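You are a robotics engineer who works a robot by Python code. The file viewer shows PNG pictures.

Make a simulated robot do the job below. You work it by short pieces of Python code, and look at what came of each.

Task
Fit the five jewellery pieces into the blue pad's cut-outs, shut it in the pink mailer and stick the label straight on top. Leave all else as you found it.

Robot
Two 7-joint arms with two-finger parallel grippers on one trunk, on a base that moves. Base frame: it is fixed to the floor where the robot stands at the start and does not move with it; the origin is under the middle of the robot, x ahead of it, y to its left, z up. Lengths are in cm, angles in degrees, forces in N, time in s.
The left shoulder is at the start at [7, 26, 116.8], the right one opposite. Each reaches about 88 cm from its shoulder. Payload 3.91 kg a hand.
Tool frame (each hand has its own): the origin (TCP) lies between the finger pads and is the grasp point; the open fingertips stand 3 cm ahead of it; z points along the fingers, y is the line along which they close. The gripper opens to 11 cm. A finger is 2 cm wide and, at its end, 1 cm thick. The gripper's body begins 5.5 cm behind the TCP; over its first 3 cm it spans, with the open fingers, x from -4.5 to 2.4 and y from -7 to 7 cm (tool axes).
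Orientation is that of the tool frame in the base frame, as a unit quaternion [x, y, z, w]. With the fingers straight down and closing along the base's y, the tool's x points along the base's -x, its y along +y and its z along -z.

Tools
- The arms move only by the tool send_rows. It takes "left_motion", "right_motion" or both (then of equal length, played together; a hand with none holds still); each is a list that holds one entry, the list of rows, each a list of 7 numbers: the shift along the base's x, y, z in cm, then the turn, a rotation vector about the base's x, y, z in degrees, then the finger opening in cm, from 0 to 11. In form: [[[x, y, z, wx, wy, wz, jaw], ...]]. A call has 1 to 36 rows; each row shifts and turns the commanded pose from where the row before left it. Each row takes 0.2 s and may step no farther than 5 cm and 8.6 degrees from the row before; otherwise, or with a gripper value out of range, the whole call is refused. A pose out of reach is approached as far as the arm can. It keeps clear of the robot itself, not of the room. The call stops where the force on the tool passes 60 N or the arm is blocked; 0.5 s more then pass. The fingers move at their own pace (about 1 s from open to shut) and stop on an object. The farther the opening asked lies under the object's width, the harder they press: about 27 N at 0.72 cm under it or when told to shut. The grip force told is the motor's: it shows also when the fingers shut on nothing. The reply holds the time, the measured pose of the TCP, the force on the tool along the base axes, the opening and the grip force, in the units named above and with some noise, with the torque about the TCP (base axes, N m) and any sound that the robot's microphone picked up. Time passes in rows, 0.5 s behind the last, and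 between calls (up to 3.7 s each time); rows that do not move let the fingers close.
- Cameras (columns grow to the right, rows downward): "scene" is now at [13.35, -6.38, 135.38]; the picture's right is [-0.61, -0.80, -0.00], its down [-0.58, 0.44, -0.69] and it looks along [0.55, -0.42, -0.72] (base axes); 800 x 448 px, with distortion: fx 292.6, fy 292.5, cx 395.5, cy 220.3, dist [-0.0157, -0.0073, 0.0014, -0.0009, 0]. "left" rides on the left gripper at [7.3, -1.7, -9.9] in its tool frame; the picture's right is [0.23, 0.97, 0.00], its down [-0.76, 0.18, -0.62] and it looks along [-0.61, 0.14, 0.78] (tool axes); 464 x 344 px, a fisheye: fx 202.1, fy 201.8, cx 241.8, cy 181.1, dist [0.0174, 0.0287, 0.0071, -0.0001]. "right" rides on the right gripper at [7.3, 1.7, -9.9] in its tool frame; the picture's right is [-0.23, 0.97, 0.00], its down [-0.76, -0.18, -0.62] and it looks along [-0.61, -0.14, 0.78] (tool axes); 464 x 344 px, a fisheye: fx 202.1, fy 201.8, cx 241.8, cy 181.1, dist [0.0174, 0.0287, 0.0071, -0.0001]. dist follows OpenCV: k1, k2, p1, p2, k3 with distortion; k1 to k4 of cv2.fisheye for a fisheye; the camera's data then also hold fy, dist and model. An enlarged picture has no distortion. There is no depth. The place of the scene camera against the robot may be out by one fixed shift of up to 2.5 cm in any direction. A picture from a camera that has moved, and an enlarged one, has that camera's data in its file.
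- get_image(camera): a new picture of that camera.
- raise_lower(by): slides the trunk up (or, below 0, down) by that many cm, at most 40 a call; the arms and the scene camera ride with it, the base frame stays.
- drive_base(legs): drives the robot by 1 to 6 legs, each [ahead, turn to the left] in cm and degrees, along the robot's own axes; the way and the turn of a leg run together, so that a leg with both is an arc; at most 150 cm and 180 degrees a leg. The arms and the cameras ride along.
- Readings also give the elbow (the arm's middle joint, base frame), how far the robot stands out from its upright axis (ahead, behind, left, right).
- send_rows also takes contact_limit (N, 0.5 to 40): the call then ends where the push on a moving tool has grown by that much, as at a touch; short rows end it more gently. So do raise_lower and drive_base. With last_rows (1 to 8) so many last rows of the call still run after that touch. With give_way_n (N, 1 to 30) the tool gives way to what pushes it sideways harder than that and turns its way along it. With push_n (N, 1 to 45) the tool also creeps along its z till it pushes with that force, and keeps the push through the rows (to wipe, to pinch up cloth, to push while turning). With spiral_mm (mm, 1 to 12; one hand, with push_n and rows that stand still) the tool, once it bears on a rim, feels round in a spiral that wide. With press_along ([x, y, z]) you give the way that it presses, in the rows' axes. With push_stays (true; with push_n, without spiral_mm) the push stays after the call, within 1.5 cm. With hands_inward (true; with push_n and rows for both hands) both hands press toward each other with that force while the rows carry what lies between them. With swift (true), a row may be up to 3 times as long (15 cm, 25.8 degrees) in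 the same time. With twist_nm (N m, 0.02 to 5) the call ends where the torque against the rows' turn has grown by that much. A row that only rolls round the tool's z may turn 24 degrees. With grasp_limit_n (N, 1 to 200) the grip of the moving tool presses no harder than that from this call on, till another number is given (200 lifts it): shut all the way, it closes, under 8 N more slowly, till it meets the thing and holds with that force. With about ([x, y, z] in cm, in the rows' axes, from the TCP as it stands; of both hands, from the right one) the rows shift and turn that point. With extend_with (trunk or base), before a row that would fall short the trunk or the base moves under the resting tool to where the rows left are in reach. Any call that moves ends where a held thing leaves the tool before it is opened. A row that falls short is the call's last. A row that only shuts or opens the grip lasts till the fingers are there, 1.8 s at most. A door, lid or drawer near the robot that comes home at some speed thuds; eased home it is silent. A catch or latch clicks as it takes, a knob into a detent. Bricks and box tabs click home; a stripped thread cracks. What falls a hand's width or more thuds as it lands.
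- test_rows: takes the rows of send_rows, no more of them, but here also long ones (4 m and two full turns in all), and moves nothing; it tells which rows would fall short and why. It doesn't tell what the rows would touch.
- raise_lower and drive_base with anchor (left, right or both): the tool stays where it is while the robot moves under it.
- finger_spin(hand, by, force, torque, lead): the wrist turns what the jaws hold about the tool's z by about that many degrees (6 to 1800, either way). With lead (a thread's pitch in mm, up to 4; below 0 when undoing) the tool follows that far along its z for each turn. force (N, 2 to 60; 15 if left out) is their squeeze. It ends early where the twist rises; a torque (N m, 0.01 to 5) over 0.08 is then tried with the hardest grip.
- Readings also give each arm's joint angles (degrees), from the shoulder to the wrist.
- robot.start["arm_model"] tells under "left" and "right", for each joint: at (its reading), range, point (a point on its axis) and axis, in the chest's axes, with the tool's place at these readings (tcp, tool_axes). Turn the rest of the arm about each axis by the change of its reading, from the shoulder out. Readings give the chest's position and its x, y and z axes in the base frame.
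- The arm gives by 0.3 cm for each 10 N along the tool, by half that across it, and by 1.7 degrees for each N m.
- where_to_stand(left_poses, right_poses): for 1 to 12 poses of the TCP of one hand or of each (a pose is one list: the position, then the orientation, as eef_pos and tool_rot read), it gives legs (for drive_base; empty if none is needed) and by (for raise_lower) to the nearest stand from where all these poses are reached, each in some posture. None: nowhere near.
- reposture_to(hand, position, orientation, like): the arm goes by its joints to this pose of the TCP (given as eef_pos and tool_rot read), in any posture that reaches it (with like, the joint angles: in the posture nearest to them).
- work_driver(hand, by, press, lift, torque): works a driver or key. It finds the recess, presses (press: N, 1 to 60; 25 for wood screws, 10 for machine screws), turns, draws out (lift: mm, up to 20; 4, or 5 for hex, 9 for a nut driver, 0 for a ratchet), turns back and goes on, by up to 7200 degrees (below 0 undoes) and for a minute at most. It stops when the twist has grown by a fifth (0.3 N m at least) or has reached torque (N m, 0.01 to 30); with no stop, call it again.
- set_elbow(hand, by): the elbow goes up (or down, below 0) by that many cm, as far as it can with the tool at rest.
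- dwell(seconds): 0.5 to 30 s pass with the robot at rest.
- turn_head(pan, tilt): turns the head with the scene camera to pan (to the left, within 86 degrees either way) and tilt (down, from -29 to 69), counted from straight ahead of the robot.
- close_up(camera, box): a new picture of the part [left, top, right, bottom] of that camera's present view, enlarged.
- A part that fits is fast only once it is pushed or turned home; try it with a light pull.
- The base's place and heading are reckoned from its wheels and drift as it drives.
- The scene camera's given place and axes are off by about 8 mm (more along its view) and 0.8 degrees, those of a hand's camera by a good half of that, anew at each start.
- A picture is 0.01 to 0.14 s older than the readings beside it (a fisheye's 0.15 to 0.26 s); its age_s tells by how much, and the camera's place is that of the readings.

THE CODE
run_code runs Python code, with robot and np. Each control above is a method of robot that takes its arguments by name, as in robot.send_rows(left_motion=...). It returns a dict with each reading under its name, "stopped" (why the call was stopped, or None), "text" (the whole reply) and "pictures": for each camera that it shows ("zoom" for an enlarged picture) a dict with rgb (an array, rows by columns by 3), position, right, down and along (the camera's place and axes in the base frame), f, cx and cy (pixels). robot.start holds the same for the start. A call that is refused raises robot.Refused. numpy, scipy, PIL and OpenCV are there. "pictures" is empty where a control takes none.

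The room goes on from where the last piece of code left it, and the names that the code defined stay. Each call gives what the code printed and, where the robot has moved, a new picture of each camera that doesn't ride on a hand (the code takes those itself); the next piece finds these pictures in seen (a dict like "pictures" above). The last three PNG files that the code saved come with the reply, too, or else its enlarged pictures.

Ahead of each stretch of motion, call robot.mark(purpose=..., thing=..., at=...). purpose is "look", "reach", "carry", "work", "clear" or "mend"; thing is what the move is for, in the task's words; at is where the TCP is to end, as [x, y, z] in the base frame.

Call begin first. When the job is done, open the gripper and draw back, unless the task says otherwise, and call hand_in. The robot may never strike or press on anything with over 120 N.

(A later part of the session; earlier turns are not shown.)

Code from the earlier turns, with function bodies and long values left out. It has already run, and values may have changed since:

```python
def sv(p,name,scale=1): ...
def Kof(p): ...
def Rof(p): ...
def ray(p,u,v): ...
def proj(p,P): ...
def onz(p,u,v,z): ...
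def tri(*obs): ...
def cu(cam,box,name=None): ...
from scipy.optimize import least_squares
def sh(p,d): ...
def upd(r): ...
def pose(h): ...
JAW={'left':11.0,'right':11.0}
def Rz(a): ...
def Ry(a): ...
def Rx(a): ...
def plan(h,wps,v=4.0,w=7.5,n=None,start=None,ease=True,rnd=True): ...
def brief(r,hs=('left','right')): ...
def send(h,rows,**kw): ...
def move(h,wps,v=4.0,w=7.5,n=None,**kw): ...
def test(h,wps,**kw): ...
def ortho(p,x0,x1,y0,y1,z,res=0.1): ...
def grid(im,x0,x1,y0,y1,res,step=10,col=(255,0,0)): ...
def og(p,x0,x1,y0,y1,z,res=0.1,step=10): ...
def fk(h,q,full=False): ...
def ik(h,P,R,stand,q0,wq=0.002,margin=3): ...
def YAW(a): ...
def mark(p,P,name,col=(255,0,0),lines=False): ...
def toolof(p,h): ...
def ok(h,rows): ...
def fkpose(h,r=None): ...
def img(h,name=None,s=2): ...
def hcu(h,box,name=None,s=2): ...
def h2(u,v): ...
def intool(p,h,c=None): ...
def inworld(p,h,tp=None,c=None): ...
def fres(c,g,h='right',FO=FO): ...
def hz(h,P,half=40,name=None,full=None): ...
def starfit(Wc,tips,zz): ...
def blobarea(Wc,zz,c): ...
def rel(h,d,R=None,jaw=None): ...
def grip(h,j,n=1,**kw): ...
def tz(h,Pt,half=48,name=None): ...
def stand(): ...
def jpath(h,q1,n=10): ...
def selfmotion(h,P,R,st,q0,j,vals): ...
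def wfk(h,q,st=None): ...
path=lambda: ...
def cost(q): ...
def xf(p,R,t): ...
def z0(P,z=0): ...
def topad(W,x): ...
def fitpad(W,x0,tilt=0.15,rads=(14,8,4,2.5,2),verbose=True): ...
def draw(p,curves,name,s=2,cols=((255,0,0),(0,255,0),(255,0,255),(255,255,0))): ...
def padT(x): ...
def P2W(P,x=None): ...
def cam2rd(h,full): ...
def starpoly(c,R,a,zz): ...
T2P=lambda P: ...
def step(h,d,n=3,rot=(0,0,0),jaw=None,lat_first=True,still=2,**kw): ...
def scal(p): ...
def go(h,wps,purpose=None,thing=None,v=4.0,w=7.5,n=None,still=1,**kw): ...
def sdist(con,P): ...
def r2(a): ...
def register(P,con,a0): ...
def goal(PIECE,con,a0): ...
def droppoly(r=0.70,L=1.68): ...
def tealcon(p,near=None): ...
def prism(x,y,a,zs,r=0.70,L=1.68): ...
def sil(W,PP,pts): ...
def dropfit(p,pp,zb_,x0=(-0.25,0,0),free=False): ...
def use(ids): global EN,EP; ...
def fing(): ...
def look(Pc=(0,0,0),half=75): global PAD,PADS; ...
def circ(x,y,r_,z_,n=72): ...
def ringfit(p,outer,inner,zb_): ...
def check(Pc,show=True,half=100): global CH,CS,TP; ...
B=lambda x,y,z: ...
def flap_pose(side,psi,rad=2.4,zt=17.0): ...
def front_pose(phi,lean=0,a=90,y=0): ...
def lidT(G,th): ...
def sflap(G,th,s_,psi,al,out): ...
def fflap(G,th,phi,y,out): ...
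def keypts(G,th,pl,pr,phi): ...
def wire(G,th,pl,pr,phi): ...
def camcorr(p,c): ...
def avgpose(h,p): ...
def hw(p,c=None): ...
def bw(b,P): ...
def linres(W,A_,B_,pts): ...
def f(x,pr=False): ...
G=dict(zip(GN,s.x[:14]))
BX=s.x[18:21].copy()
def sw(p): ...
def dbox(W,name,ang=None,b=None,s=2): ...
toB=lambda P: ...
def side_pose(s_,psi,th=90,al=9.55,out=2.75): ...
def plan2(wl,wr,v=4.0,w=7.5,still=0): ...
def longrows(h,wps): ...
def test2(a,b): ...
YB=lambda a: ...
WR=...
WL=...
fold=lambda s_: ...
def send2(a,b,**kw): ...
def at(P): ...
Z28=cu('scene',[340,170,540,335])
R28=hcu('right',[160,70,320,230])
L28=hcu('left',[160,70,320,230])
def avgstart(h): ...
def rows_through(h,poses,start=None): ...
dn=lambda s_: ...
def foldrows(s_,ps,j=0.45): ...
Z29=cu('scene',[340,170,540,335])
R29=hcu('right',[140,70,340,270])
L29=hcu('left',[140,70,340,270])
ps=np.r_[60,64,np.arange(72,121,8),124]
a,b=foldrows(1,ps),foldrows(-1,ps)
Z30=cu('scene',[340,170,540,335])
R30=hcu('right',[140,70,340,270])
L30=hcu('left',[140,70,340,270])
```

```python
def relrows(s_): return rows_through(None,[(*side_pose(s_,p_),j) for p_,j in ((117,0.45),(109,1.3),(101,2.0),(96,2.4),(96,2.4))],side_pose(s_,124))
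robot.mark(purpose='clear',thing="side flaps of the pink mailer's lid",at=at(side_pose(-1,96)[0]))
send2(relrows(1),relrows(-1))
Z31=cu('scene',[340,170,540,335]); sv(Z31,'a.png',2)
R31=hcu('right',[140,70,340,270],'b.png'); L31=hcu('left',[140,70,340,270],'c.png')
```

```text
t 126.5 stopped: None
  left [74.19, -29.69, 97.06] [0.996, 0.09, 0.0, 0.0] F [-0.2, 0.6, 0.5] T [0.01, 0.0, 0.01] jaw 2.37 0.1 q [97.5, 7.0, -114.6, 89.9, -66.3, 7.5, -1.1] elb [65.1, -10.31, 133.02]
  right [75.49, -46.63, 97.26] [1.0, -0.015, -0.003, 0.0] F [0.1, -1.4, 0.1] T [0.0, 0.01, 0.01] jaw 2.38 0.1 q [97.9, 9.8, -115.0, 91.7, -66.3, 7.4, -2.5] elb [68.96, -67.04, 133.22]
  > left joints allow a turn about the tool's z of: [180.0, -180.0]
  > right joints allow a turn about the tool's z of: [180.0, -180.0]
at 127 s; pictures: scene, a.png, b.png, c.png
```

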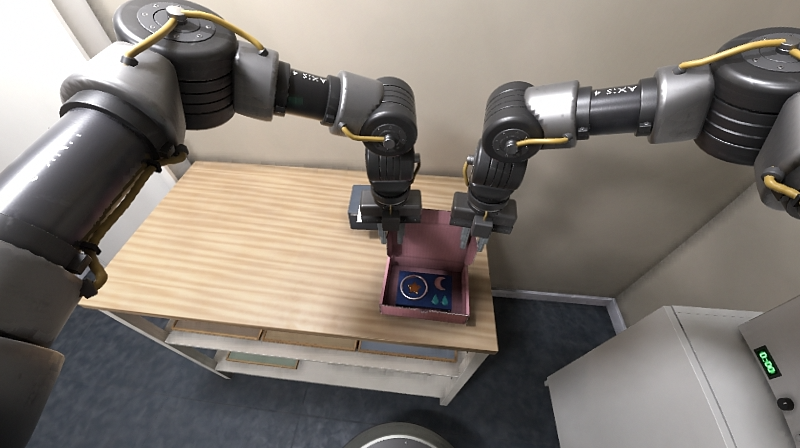

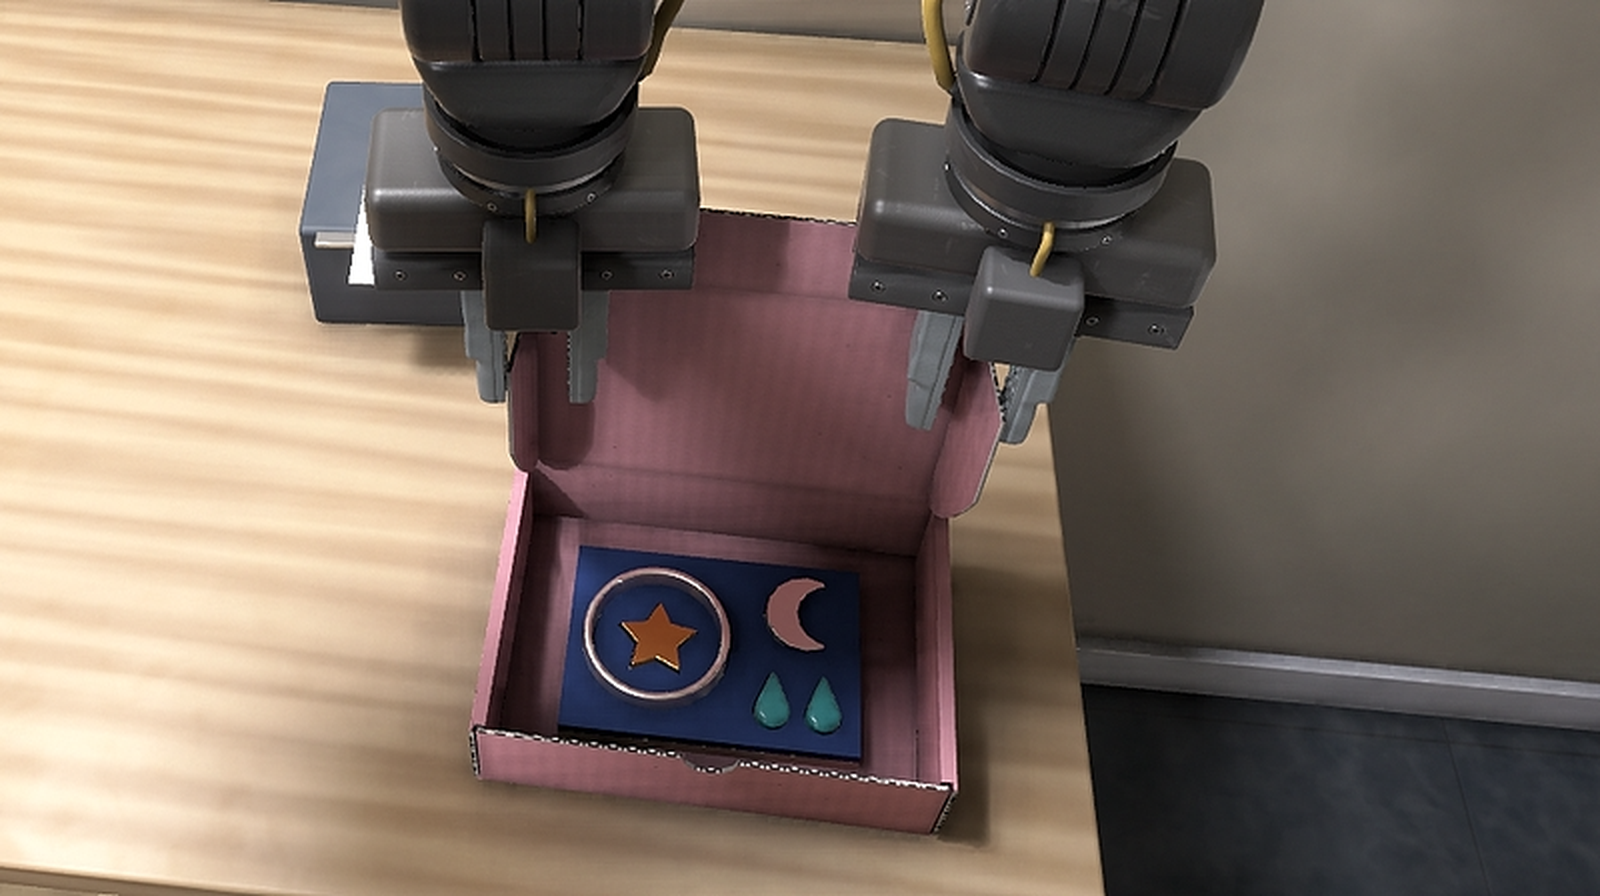

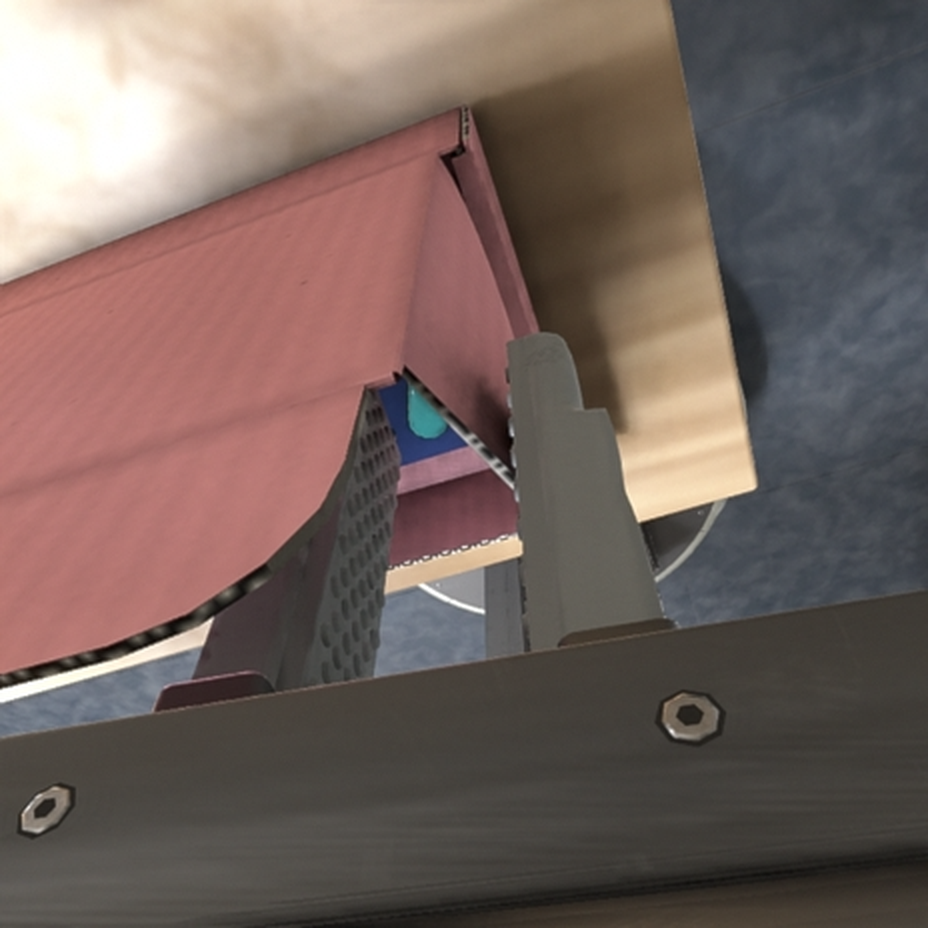

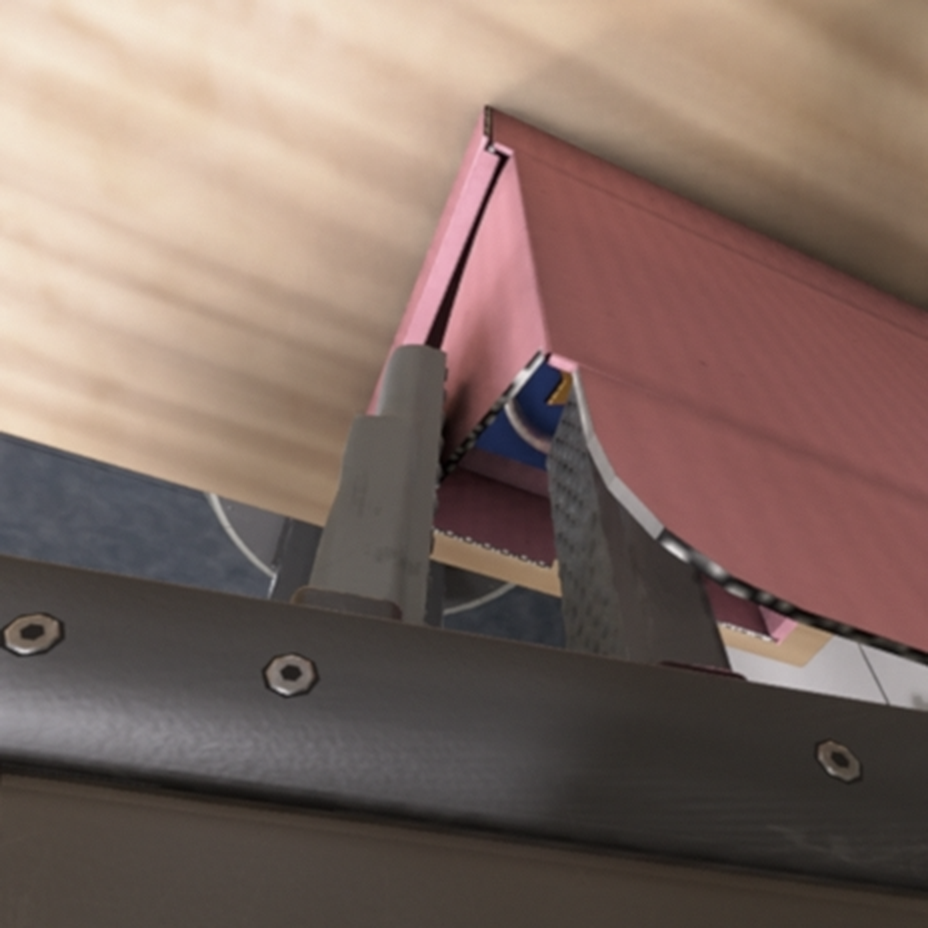

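```python
send2([[0,0,0,0,0,0,6.0]]*3,[[0,0,0,0,0,0,6.0]]*3)
Z32=cu('scene',[340,170,540,335]); sv(Z32,'a.png',2)
R32=hcu('right',[140,70,340,270],'b.png'); L32=hcu('left',[140,70,340,270],'c.png')
```

```text
t 127.7 stopped: None
  left [74.21, -29.7, 97.03] [0.996, 0.09, 0.0, 0.0] F [-0.3, -0.3, -0.1] T [0.0, -0.01, -0.03] jaw 6.02 0.1 q [97.5, 7.0, -114.6, 89.9, -66.3, 7.6, -1.1] elb [64.79, -10.1, 132.36]
  right [75.58, -46.64, 97.38] [1.0, -0.018, -0.002, 0.001] F [0.0, -0.5, -0.3] T [0.02, 0.0, -0.01] jaw 5.97 0.0 q [98.0, 9.8, -114.9, 91.7, -66.4, 7.4, -2.0] elb [68.96, -67.04, 133.22]
  > left_mean force: [-0.36, 0.19, -0.17]
  > right_mean force: [-0.14, 0.02, 0.01]
  > left joints allow a turn about the tool's z of: [180.0, -180.0]
  > right joints allow a turn about the tool's z of: [180.0, -180.0]
at 128 s; pictures: scene, a.png, b.png, c.png
```

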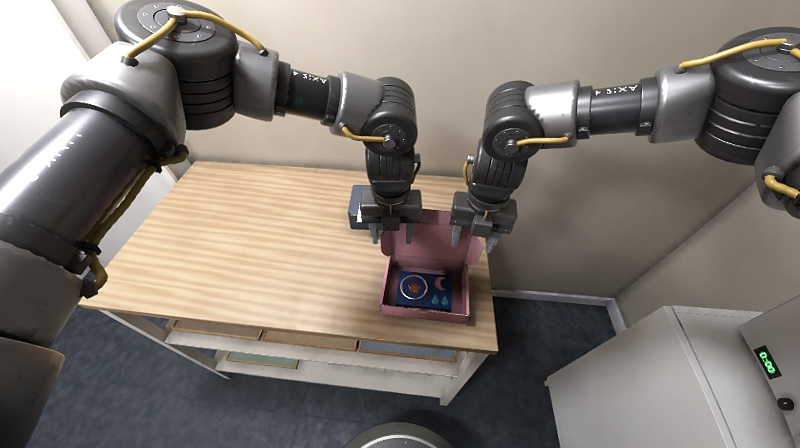

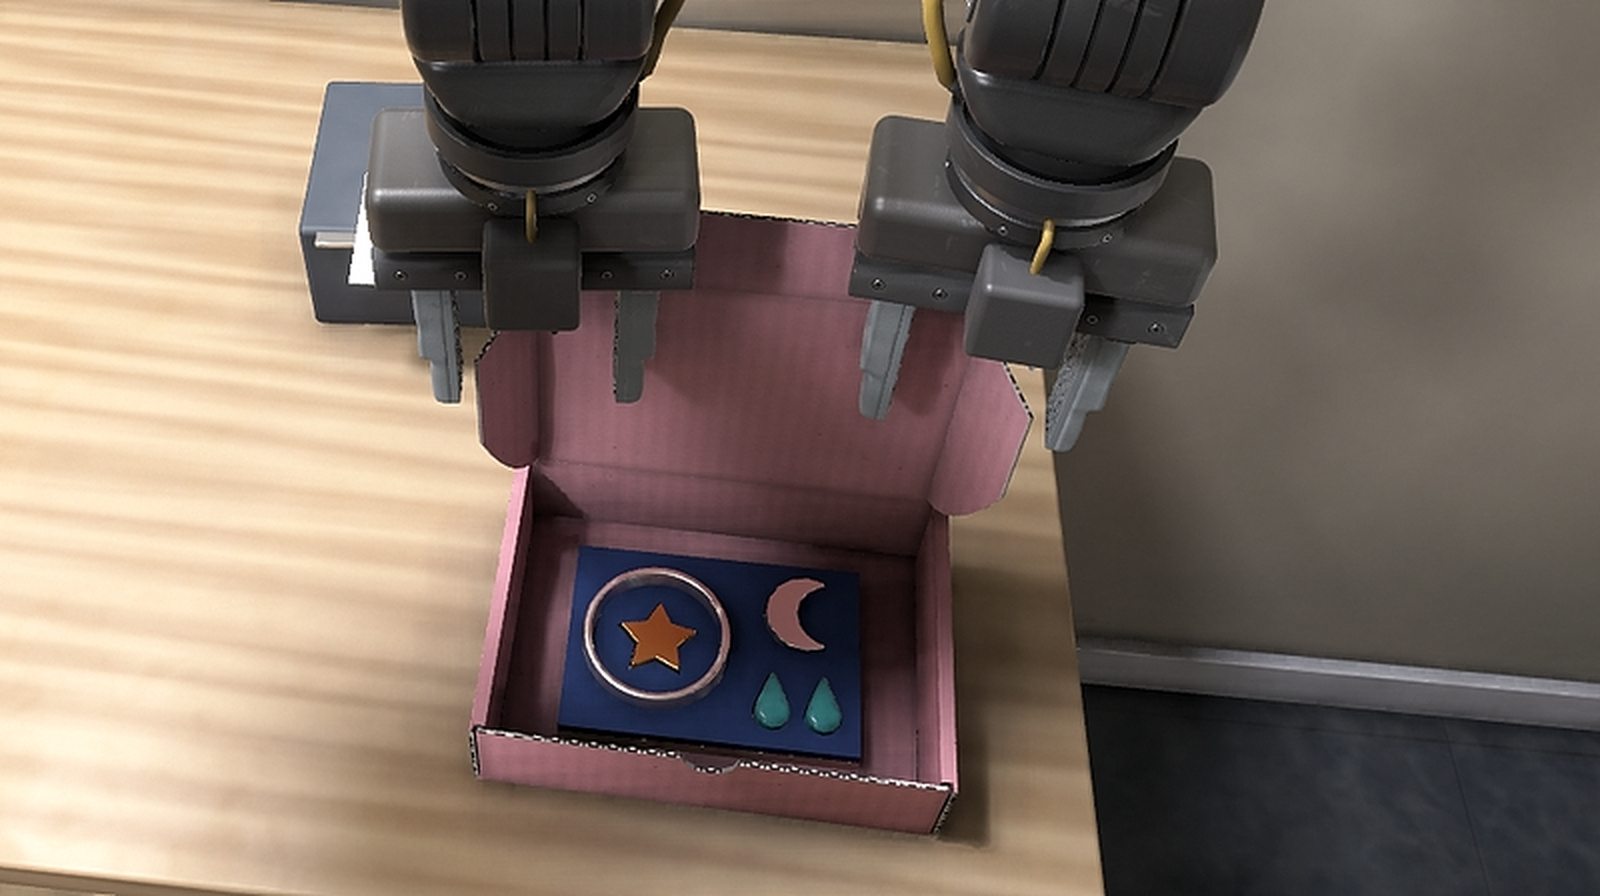

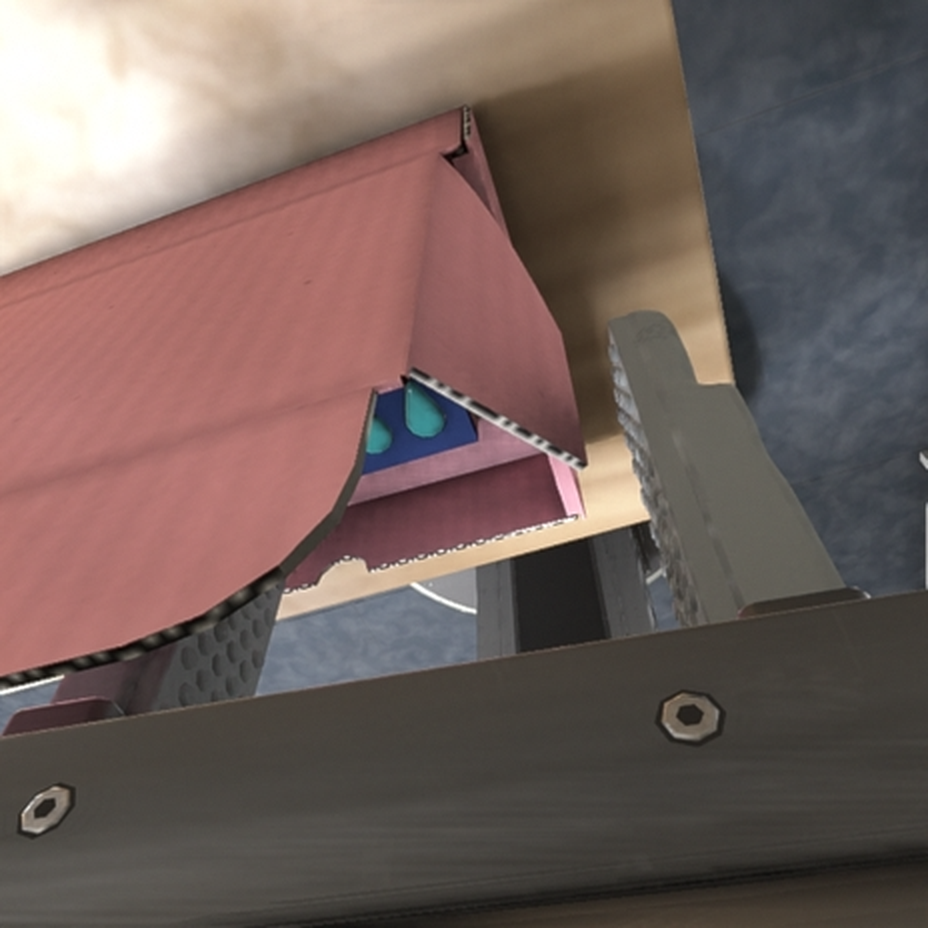

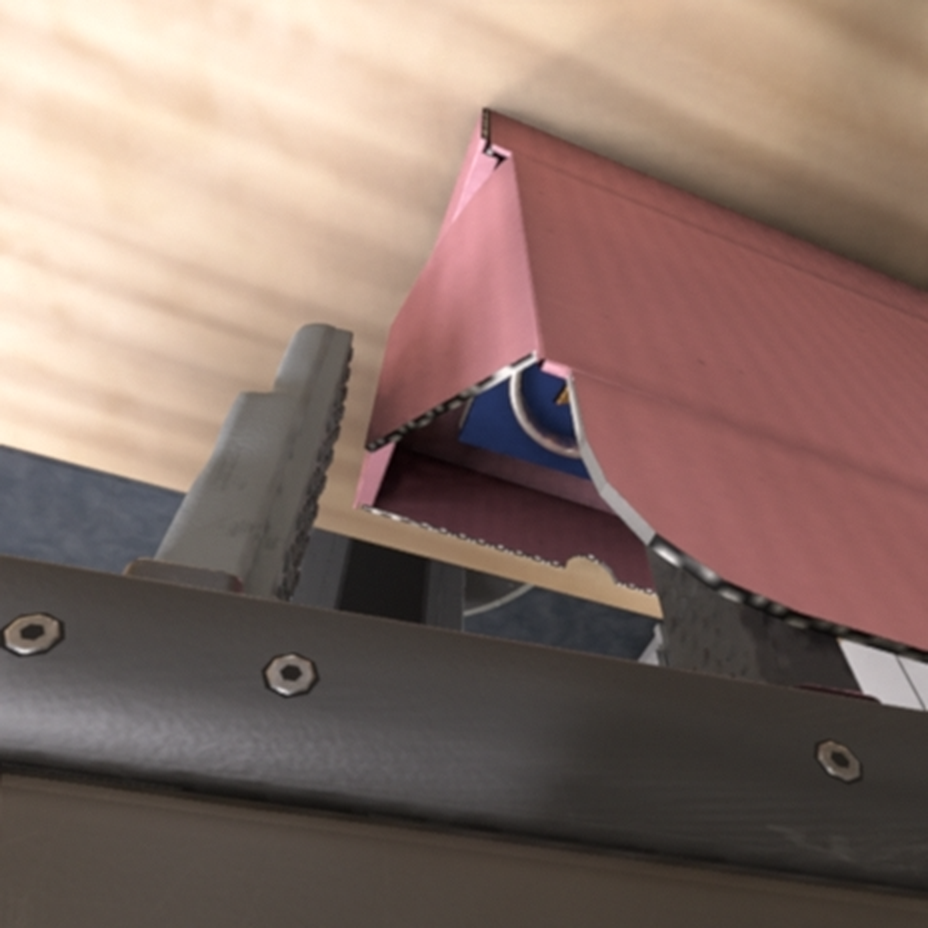

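```python
def fitbox(obs,ang0,b0=None,lines=(),wang=(30,30,30,30),shift=0.12):
    b0=BX if b0 is None else b0; n=len(obs)
    def f(x,pr=False):
        K=keypts(G,*x[3:7]); res=[(x[3:7]-ang0)/wang,x[7:]/shift]
        for i,(W,o) in enumerate(obs):
            W=sh(W,x[7+3*i:10+3*i]); pts={k:v for k,v in o.items() if isinstance(k,str)}
            if pts:
                e=proj(W,bw(x[:3],[K[k] for k in pts]))-[h2(*v) for v in pts.values()]; res.append(e.ravel()/1.5)
                if pr: print(dict(zip(pts,e.round(1).tolist())))
            for k,v in o.items():
                if not isinstance(k,str):
                    e=linres(W,bw(x[:3],K[k[0]]),bw(x[:3],K[k[1]]),v); res.append(e/1.5)
                    if pr: print(k,e)
        return np.concatenate(res)
    s=least_squares(f,np.r_[b0,ang0,np.zeros(3*n)],loss='soft_l1'); f(s.x,True); print('box',s.x[:3],'ang',s.x[3:7],'cam',s.x[7:]); return s.x[:3],s.x[3:7]
G['Yc']=8.82; G['Wf']=3.8
BX,ANG=fitbox([(sw(Z32),dict(FLt=(469,727),FRt=(958,790),FRb=(937,832),FLb=(474,776),tipL=(476,358),tipR=(1033,415))),(hw(R32),dict(BRb=(471,105),BRt=(474,146),rootR=(411,373),tipR=(586,466),FRt=(585,517))),(hw(L32),dict(BLb=(484,108),BLt=(483,143),rootL=(536,356),tipL=(368,447),FLt=(356,508)))],np.array([90,59,59,8.]))
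def pin_pose(s_,y,z=17.15,j=2.6,a=90): return bw(BX,[G['hx']+0.22-j/2,s_*y,z]),YB(s_*a),j
def pinway(s_): return [(bw(BX,[3.7,s_*8.9,20.2]),YB(s_*16),5.5),(bw(BX,[3.9,s_*11.6,20.3]),YB(s_*50),2.6),pin_pose(s_,12.4,20.2,a=80),pin_pose(s_,12.4)]
a,b=plan2(pinway(1),pinway(-1),2.5,8)
sweep=lambda s_: rows_through(None,[pin_pose(s_,y_) for y_ in (11.7,10.9,10.1,9.4,8.8,8.3)],pin_pose(s_,12.4)[:2])
test2(a+sweep(1),b+sweep(-1)); print(len(a))
```

```text
{'FLt': [0.6, 1.0], 'FRt': [-0.7, -0.3], 'FRb': [-0.8, 0.6], 'FLb': [0.4, -0.5], 'tipL': [-0.5, -0.0], 'tipR': [0.5, 0.2]}
{'BRb': [0.0, 0.7], 'BRt': [-1.4, -1.5], 'rootR': [0.3, -0.3], 'tipR': [0.6, 1.1], 'FRt': [-0.0, -0.7]}
{'BLb': [-1.0, 0.4], 'BLt': [-0.6, -0.0], 'rootL': [1.0, -0.7], 'tipL': [-0.5, 0.9], 'FLt': [0.4, -0.9]}
box [ 70.54 -38.34   2.98] ang [91.37 60.87 59.74  8.  ] cam [-0.06  0.02 -0.04  0.03 -0.06  0.02  0.03  0.03 -0.  ]
every row is in reach
12
at 128 s; pictures: scene
```

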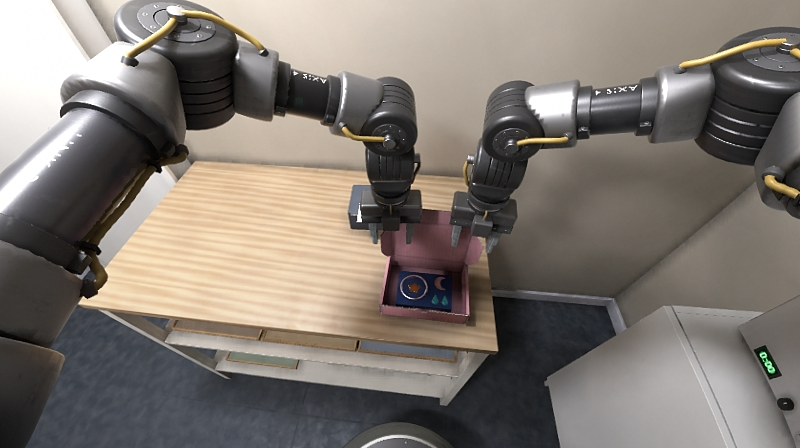

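```python
def pin_pose(s_,y,z=17.15,j=2.9,a=90,xr=7.15): return bw(BX,[xr-j/2,s_*y,z]),YB(s_*a),j
def pinway(s_): return [(bw(BX,[3.4,s_*9.2,20.2]),YB(s_*16),4.6),(bw(BX,[3.5,s_*11.9,20.3]),YB(s_*50),2.9),pin_pose(s_,12.4,20.2,a=82),pin_pose(s_,12.4)]
a,b=plan2(pinway(1),pinway(-1),2.2,8)
robot.mark(purpose='reach',thing="side flaps of the pink mailer's lid",at=at(pin_pose(-1,12.4)[0]))
send2(a,b)
Z33=cu('scene',[340,170,540,335]); dbox(sw(Z33),'a.png')
R33=hcu('right',[140,50,340,250]); dbox(hw(R33),'b.png'); L33=hcu('left',[140,50,340,250]); dbox(hw(L33),'c.png')
print(toB(avgpose('left',L33)[0]),toB(avgpose('right',R33)[0]))
```

```text
t 130.8 stopped: None
  left [75.56, -25.85, 97.26] [0.688, 0.726, 0.001, -0.001] F [-0.4, -0.3, 0.1] T [-0.01, -0.01, -0.01] jaw 2.81 0.0 q [95.4, 12.4, -111.1, 88.2, -70.3, 5.9, 74.7] elb [64.19, -6.57, 131.15]
  right [76.64, -50.3, 96.98] [0.726, -0.688, 0.003, 0.002] F [0.6, -0.4, 0.7] T [0.0, 0.0, 0.02] jaw 2.84 0.1 q [95.7, 15.4, -111.6, 91.8, -70.0, 4.7, 77.4] elb [68.64, -71.09, 131.64]
  > left joints allow a turn about the tool's z of: [260.0, -100.0]
  > right joints allow a turn about the tool's z of: [100.0, -260.0]
[ 5.7  12.24 17.27] [  5.54 -12.39  17.08]
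at 131 s; pictures: scene, a.png, b.png, c.png
```

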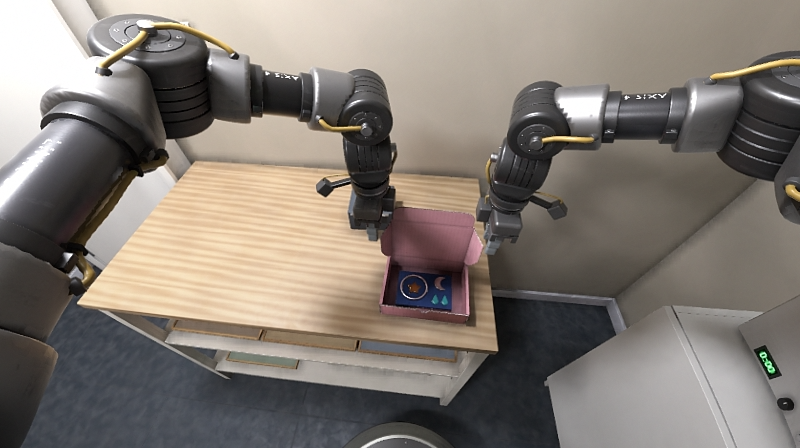

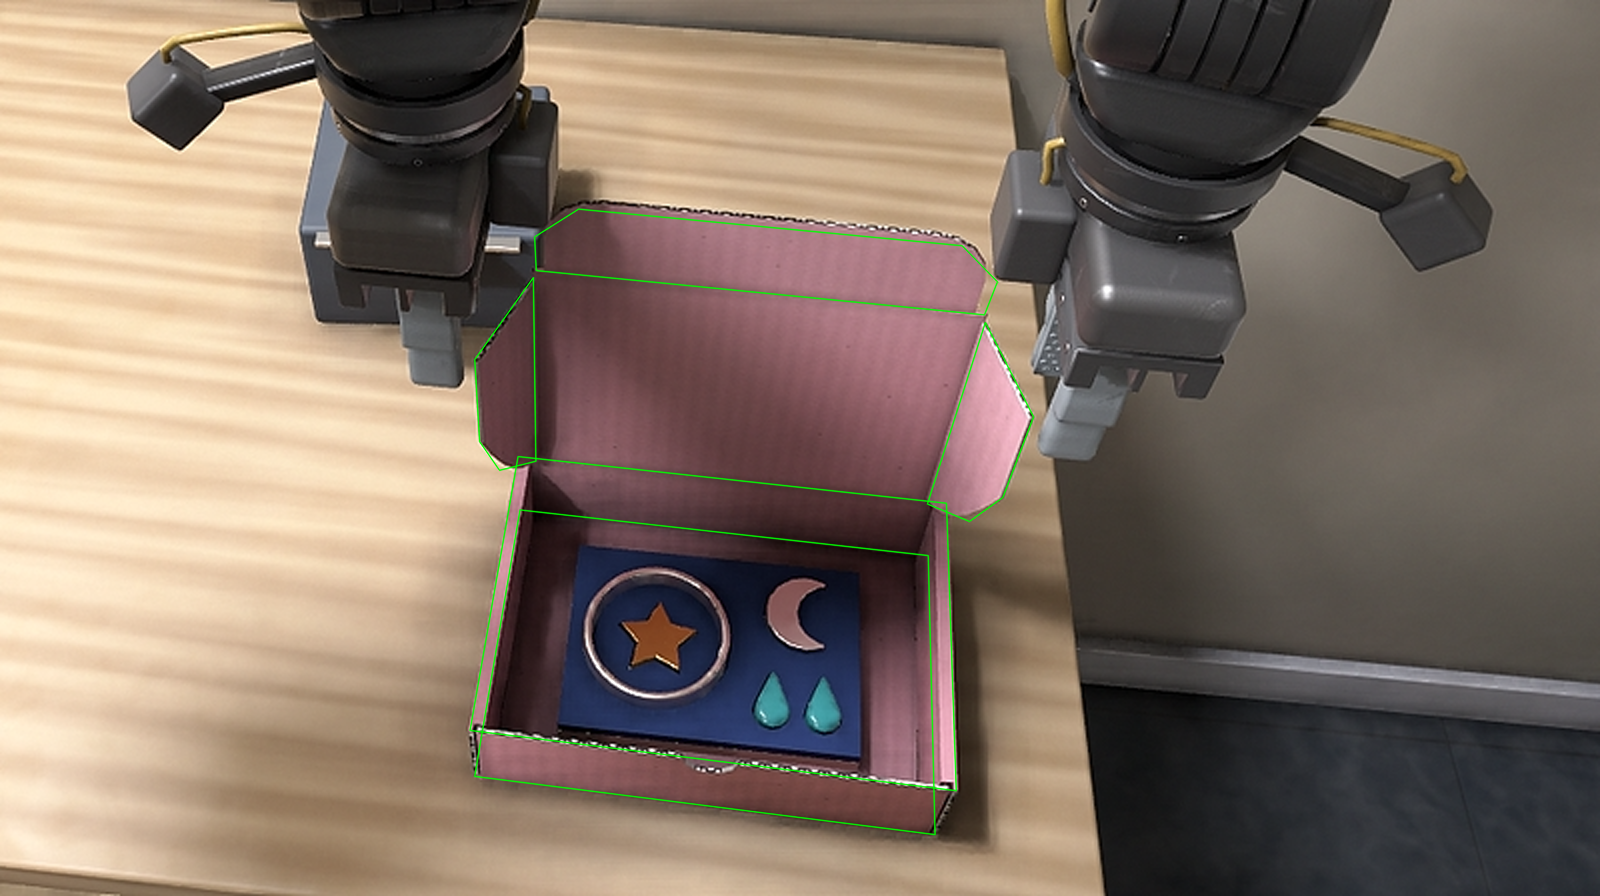

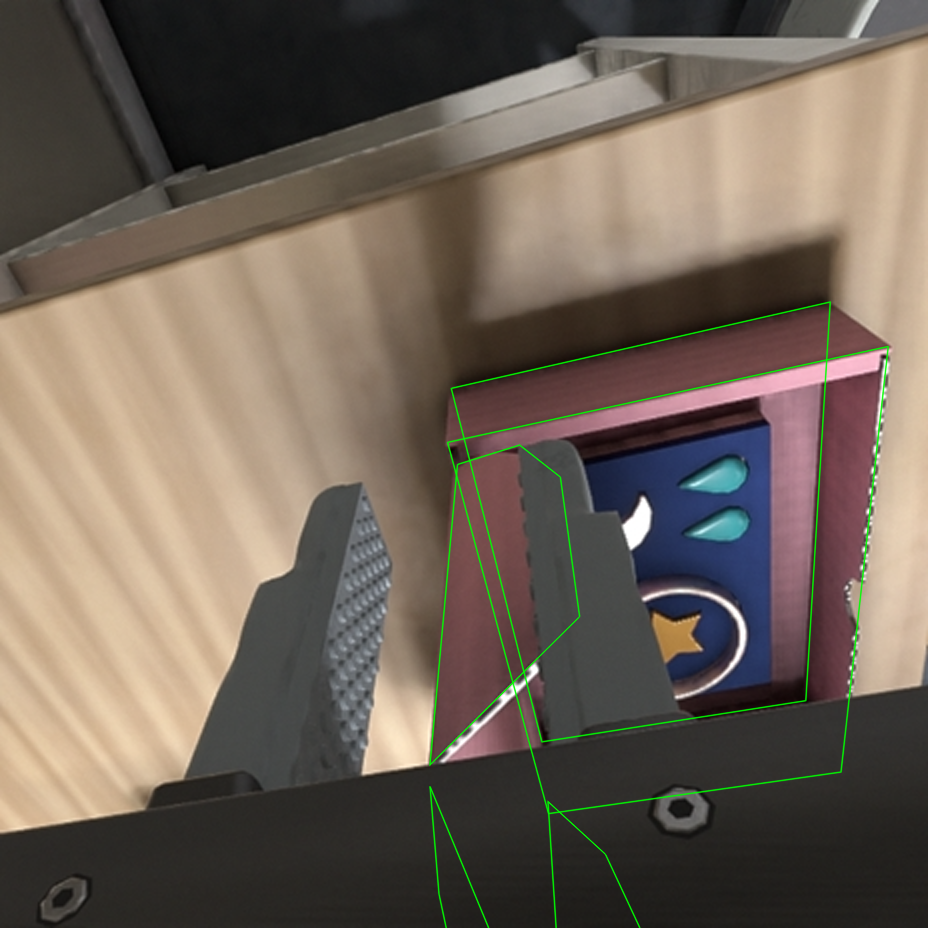

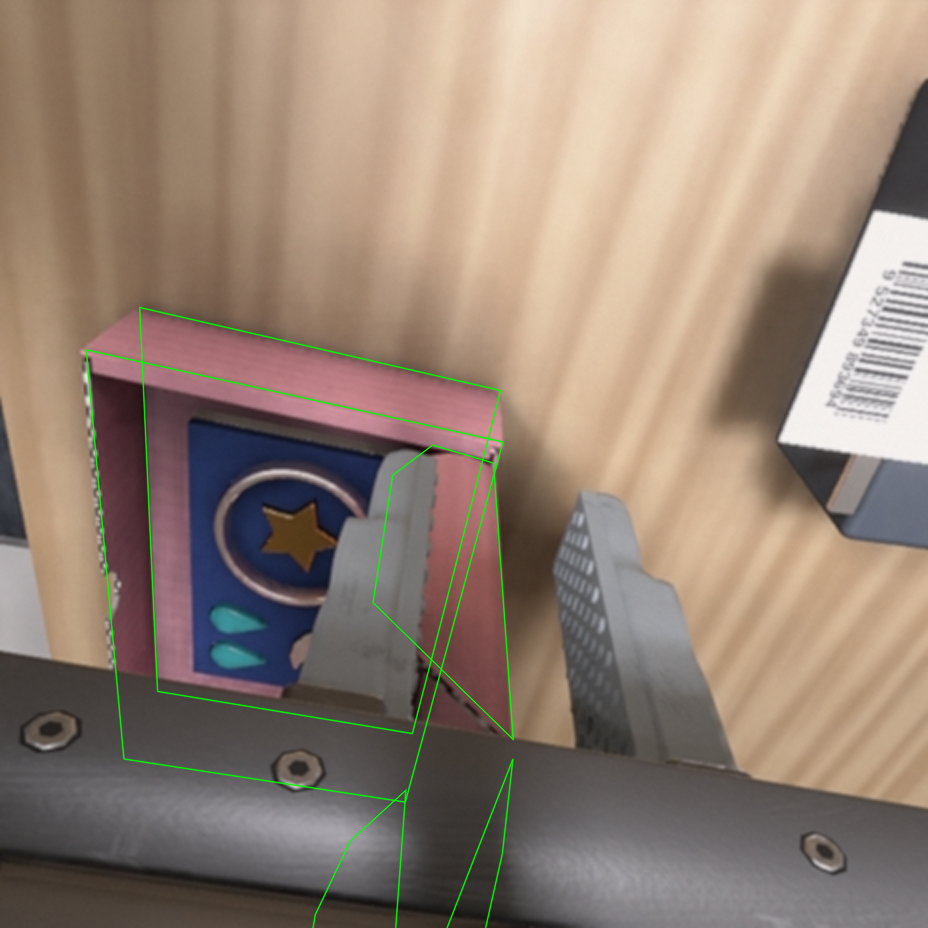

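```python
robot.mark(purpose='work',thing="side flaps of the pink mailer's lid",at=at(pin_pose(-1,8.3)[0]))
sweep=lambda s_,st: rows_through(None,[pin_pose(s_,y_,z=17.2,xr=7.22) for y_ in (11.7,10.9,10.1,9.4,8.8,8.3)],st)
send2(sweep(1,avgpose('left',L33)),sweep(-1,avgpose('right',R33)))
Z34=cu('scene',[340,170,540,335]); dbox(sw(Z34),'a.png',[92,122,122,3])
R34=hcu('right',[140,50,340,250]); dbox(hw(R34),'b.png',[92,122,122,3]); L34=hcu('left',[140,50,340,250]); dbox(hw(L34),'c.png',[92,122,122,3])
```

```text
t 132.4 stopped: None
  left [75.91, -28.26, 97.23] [0.679, 0.734, 0.008, -0.008] F [-2.9, 34.5, 3.2] T [0.07, 0.05, 0.53] jaw 2.85 0.1 q [95.0, 8.0, -110.4, 84.6, -72.2, 6.5, 76.9] elb [64.74, -9.73, 131.15]
  right [76.91, -47.75, 97.15] [0.717, -0.697, 0.006, 0.007] F [0.8, -35.8, 4.1] T [-0.11, 0.05, -0.56] jaw 2.84 0.0 q [96.0, 10.8, -112.1, 88.2, -70.2, 6.5, 79.9] elb [69.04, -67.94, 131.85]
  > left joints allow a turn about the tool's z of: [260.0, -100.0]
  > right joints allow a turn about the tool's z of: [90.0, -260.0]
at 132 s; pictures: scene, a.png, b.png, c.png
```

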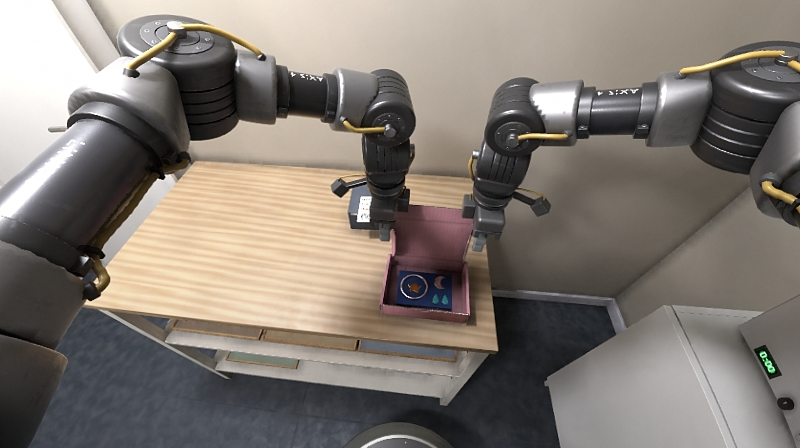

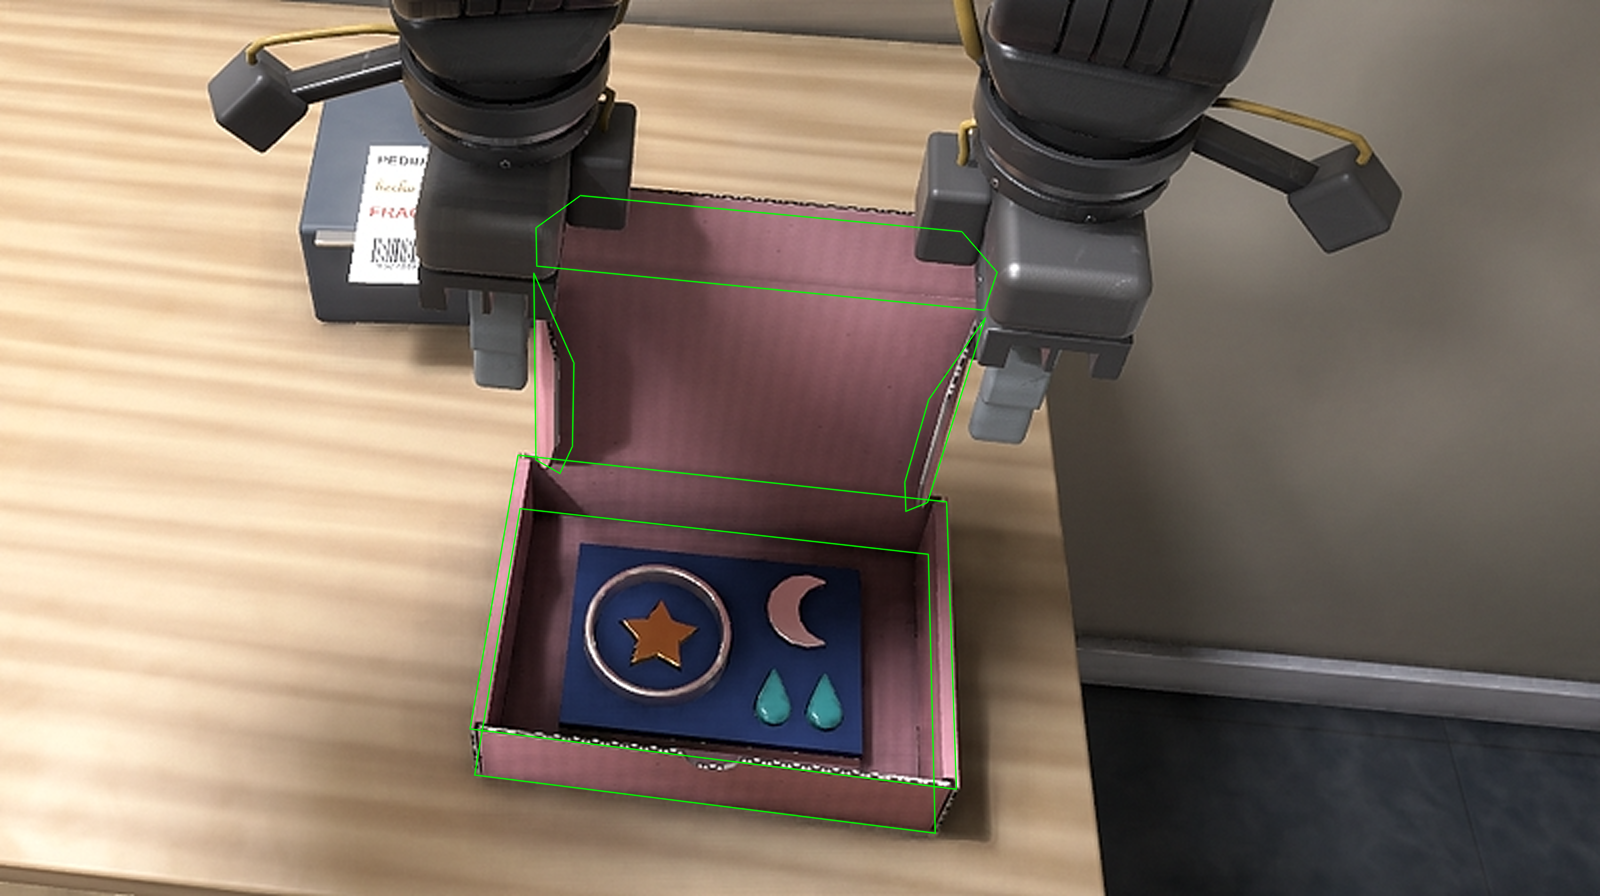

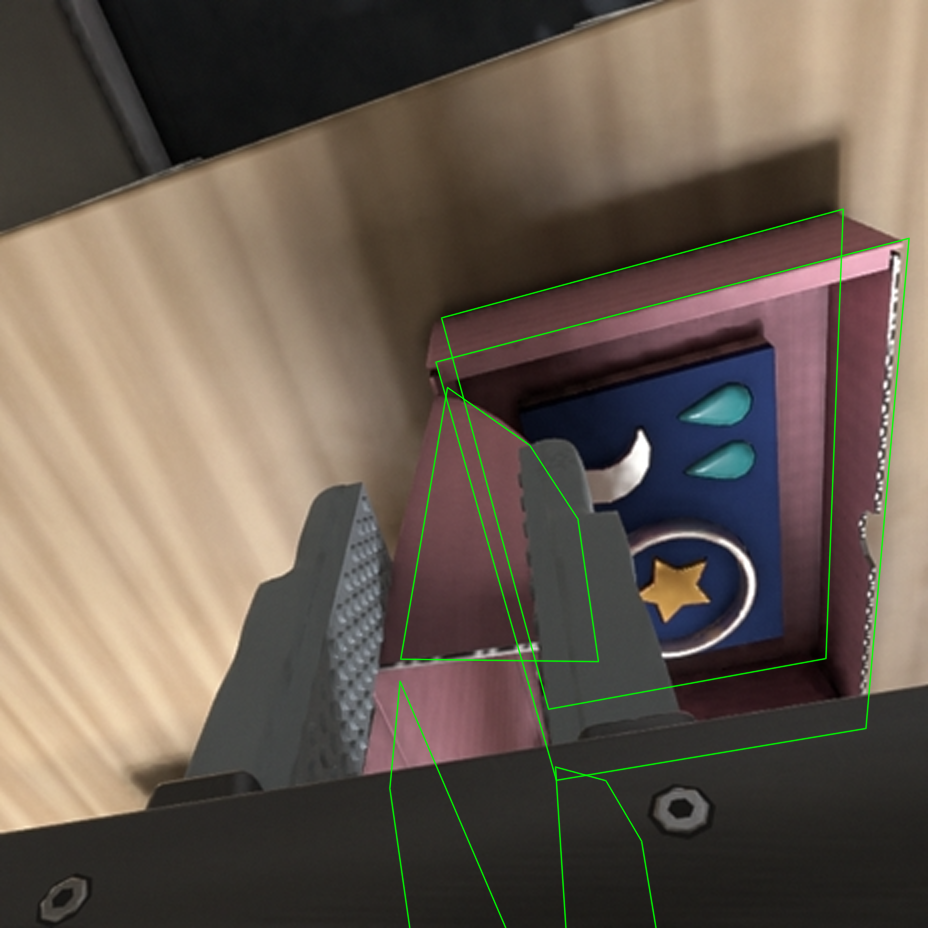

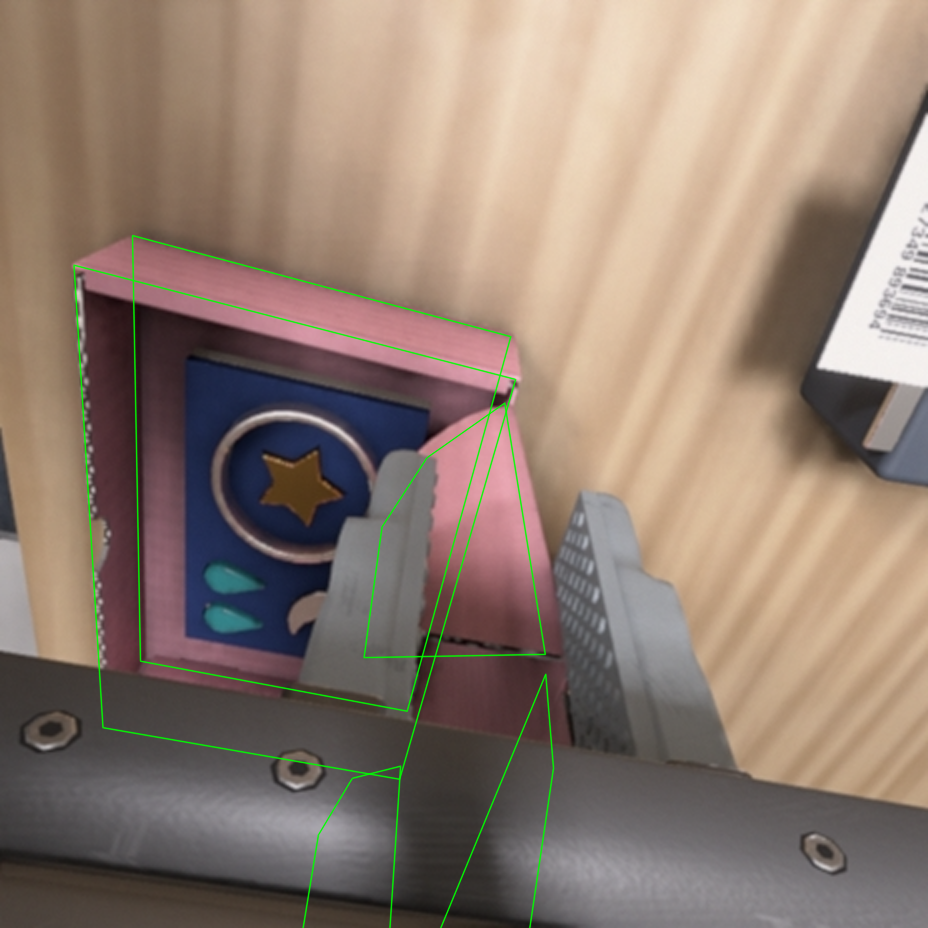

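```python
robot.mark(purpose='mend',thing="side flaps of the pink mailer's lid",at=at(pin_pose(-1,10.2,xr=8.2,j=3.4)[0]))
back=lambda s_: rows_through(None,[pin_pose(s_,9.4,z=17.2,xr=7.22),pin_pose(s_,10.15,z=17.2,xr=7.22),pin_pose(s_,10.3,z=17.2,xr=7.6,j=3.3),pin_pose(s_,10.2,z=17.2,xr=8.15,j=3.3)],pin_pose(s_,8.3,z=17.2,xr=7.22)[:2])
send2(back(1),back(-1))
Z35=cu('scene',[340,170,540,335]); dbox(sw(Z35),'a.png',[93,85,85,3])
R35=hcu('right',[140,50,340,250]); dbox(hw(R35),'b.png',[93,85,85,3]); L35=hcu('left',[140,50,340,250]); dbox(hw(L35),'c.png',[93,85,85,3])
print(toB(avgpose('left',L35)[0]),toB(avgpose('right',R35)[0]))
```

```text
t 133.6 stopped: None
  left [76.56, -27.81, 97.2] [0.688, 0.726, 0.001, 0.0] F [-0.6, 0.8, -0.9] T [0.01, 0.02, -0.02] jaw 3.33 0.0 q [95.6, 9.1, -111.7, 84.6, -69.8, 7.3, 74.6] elb [64.65, -8.75, 131.54]
  right [77.58, -48.27, 97.1] [0.726, -0.687, -0.002, -0.001] F [0.0, -0.9, 0.4] T [-0.02, 0.01, 0.05] jaw 3.27 0.1 q [96.1, 12.0, -112.2, 87.6, -69.2, 6.9, 76.8] elb [68.71, -68.62, 131.76]
  > left joints allow a turn about the tool's z of: [260.0, -100.0]
  > right joints allow a turn about the tool's z of: [100.0, -260.0]
[ 6.48 10.34 17.22] [  6.6  -10.22  17.18]
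at 134 s; pictures: scene, a.png, b.png, c.png
```

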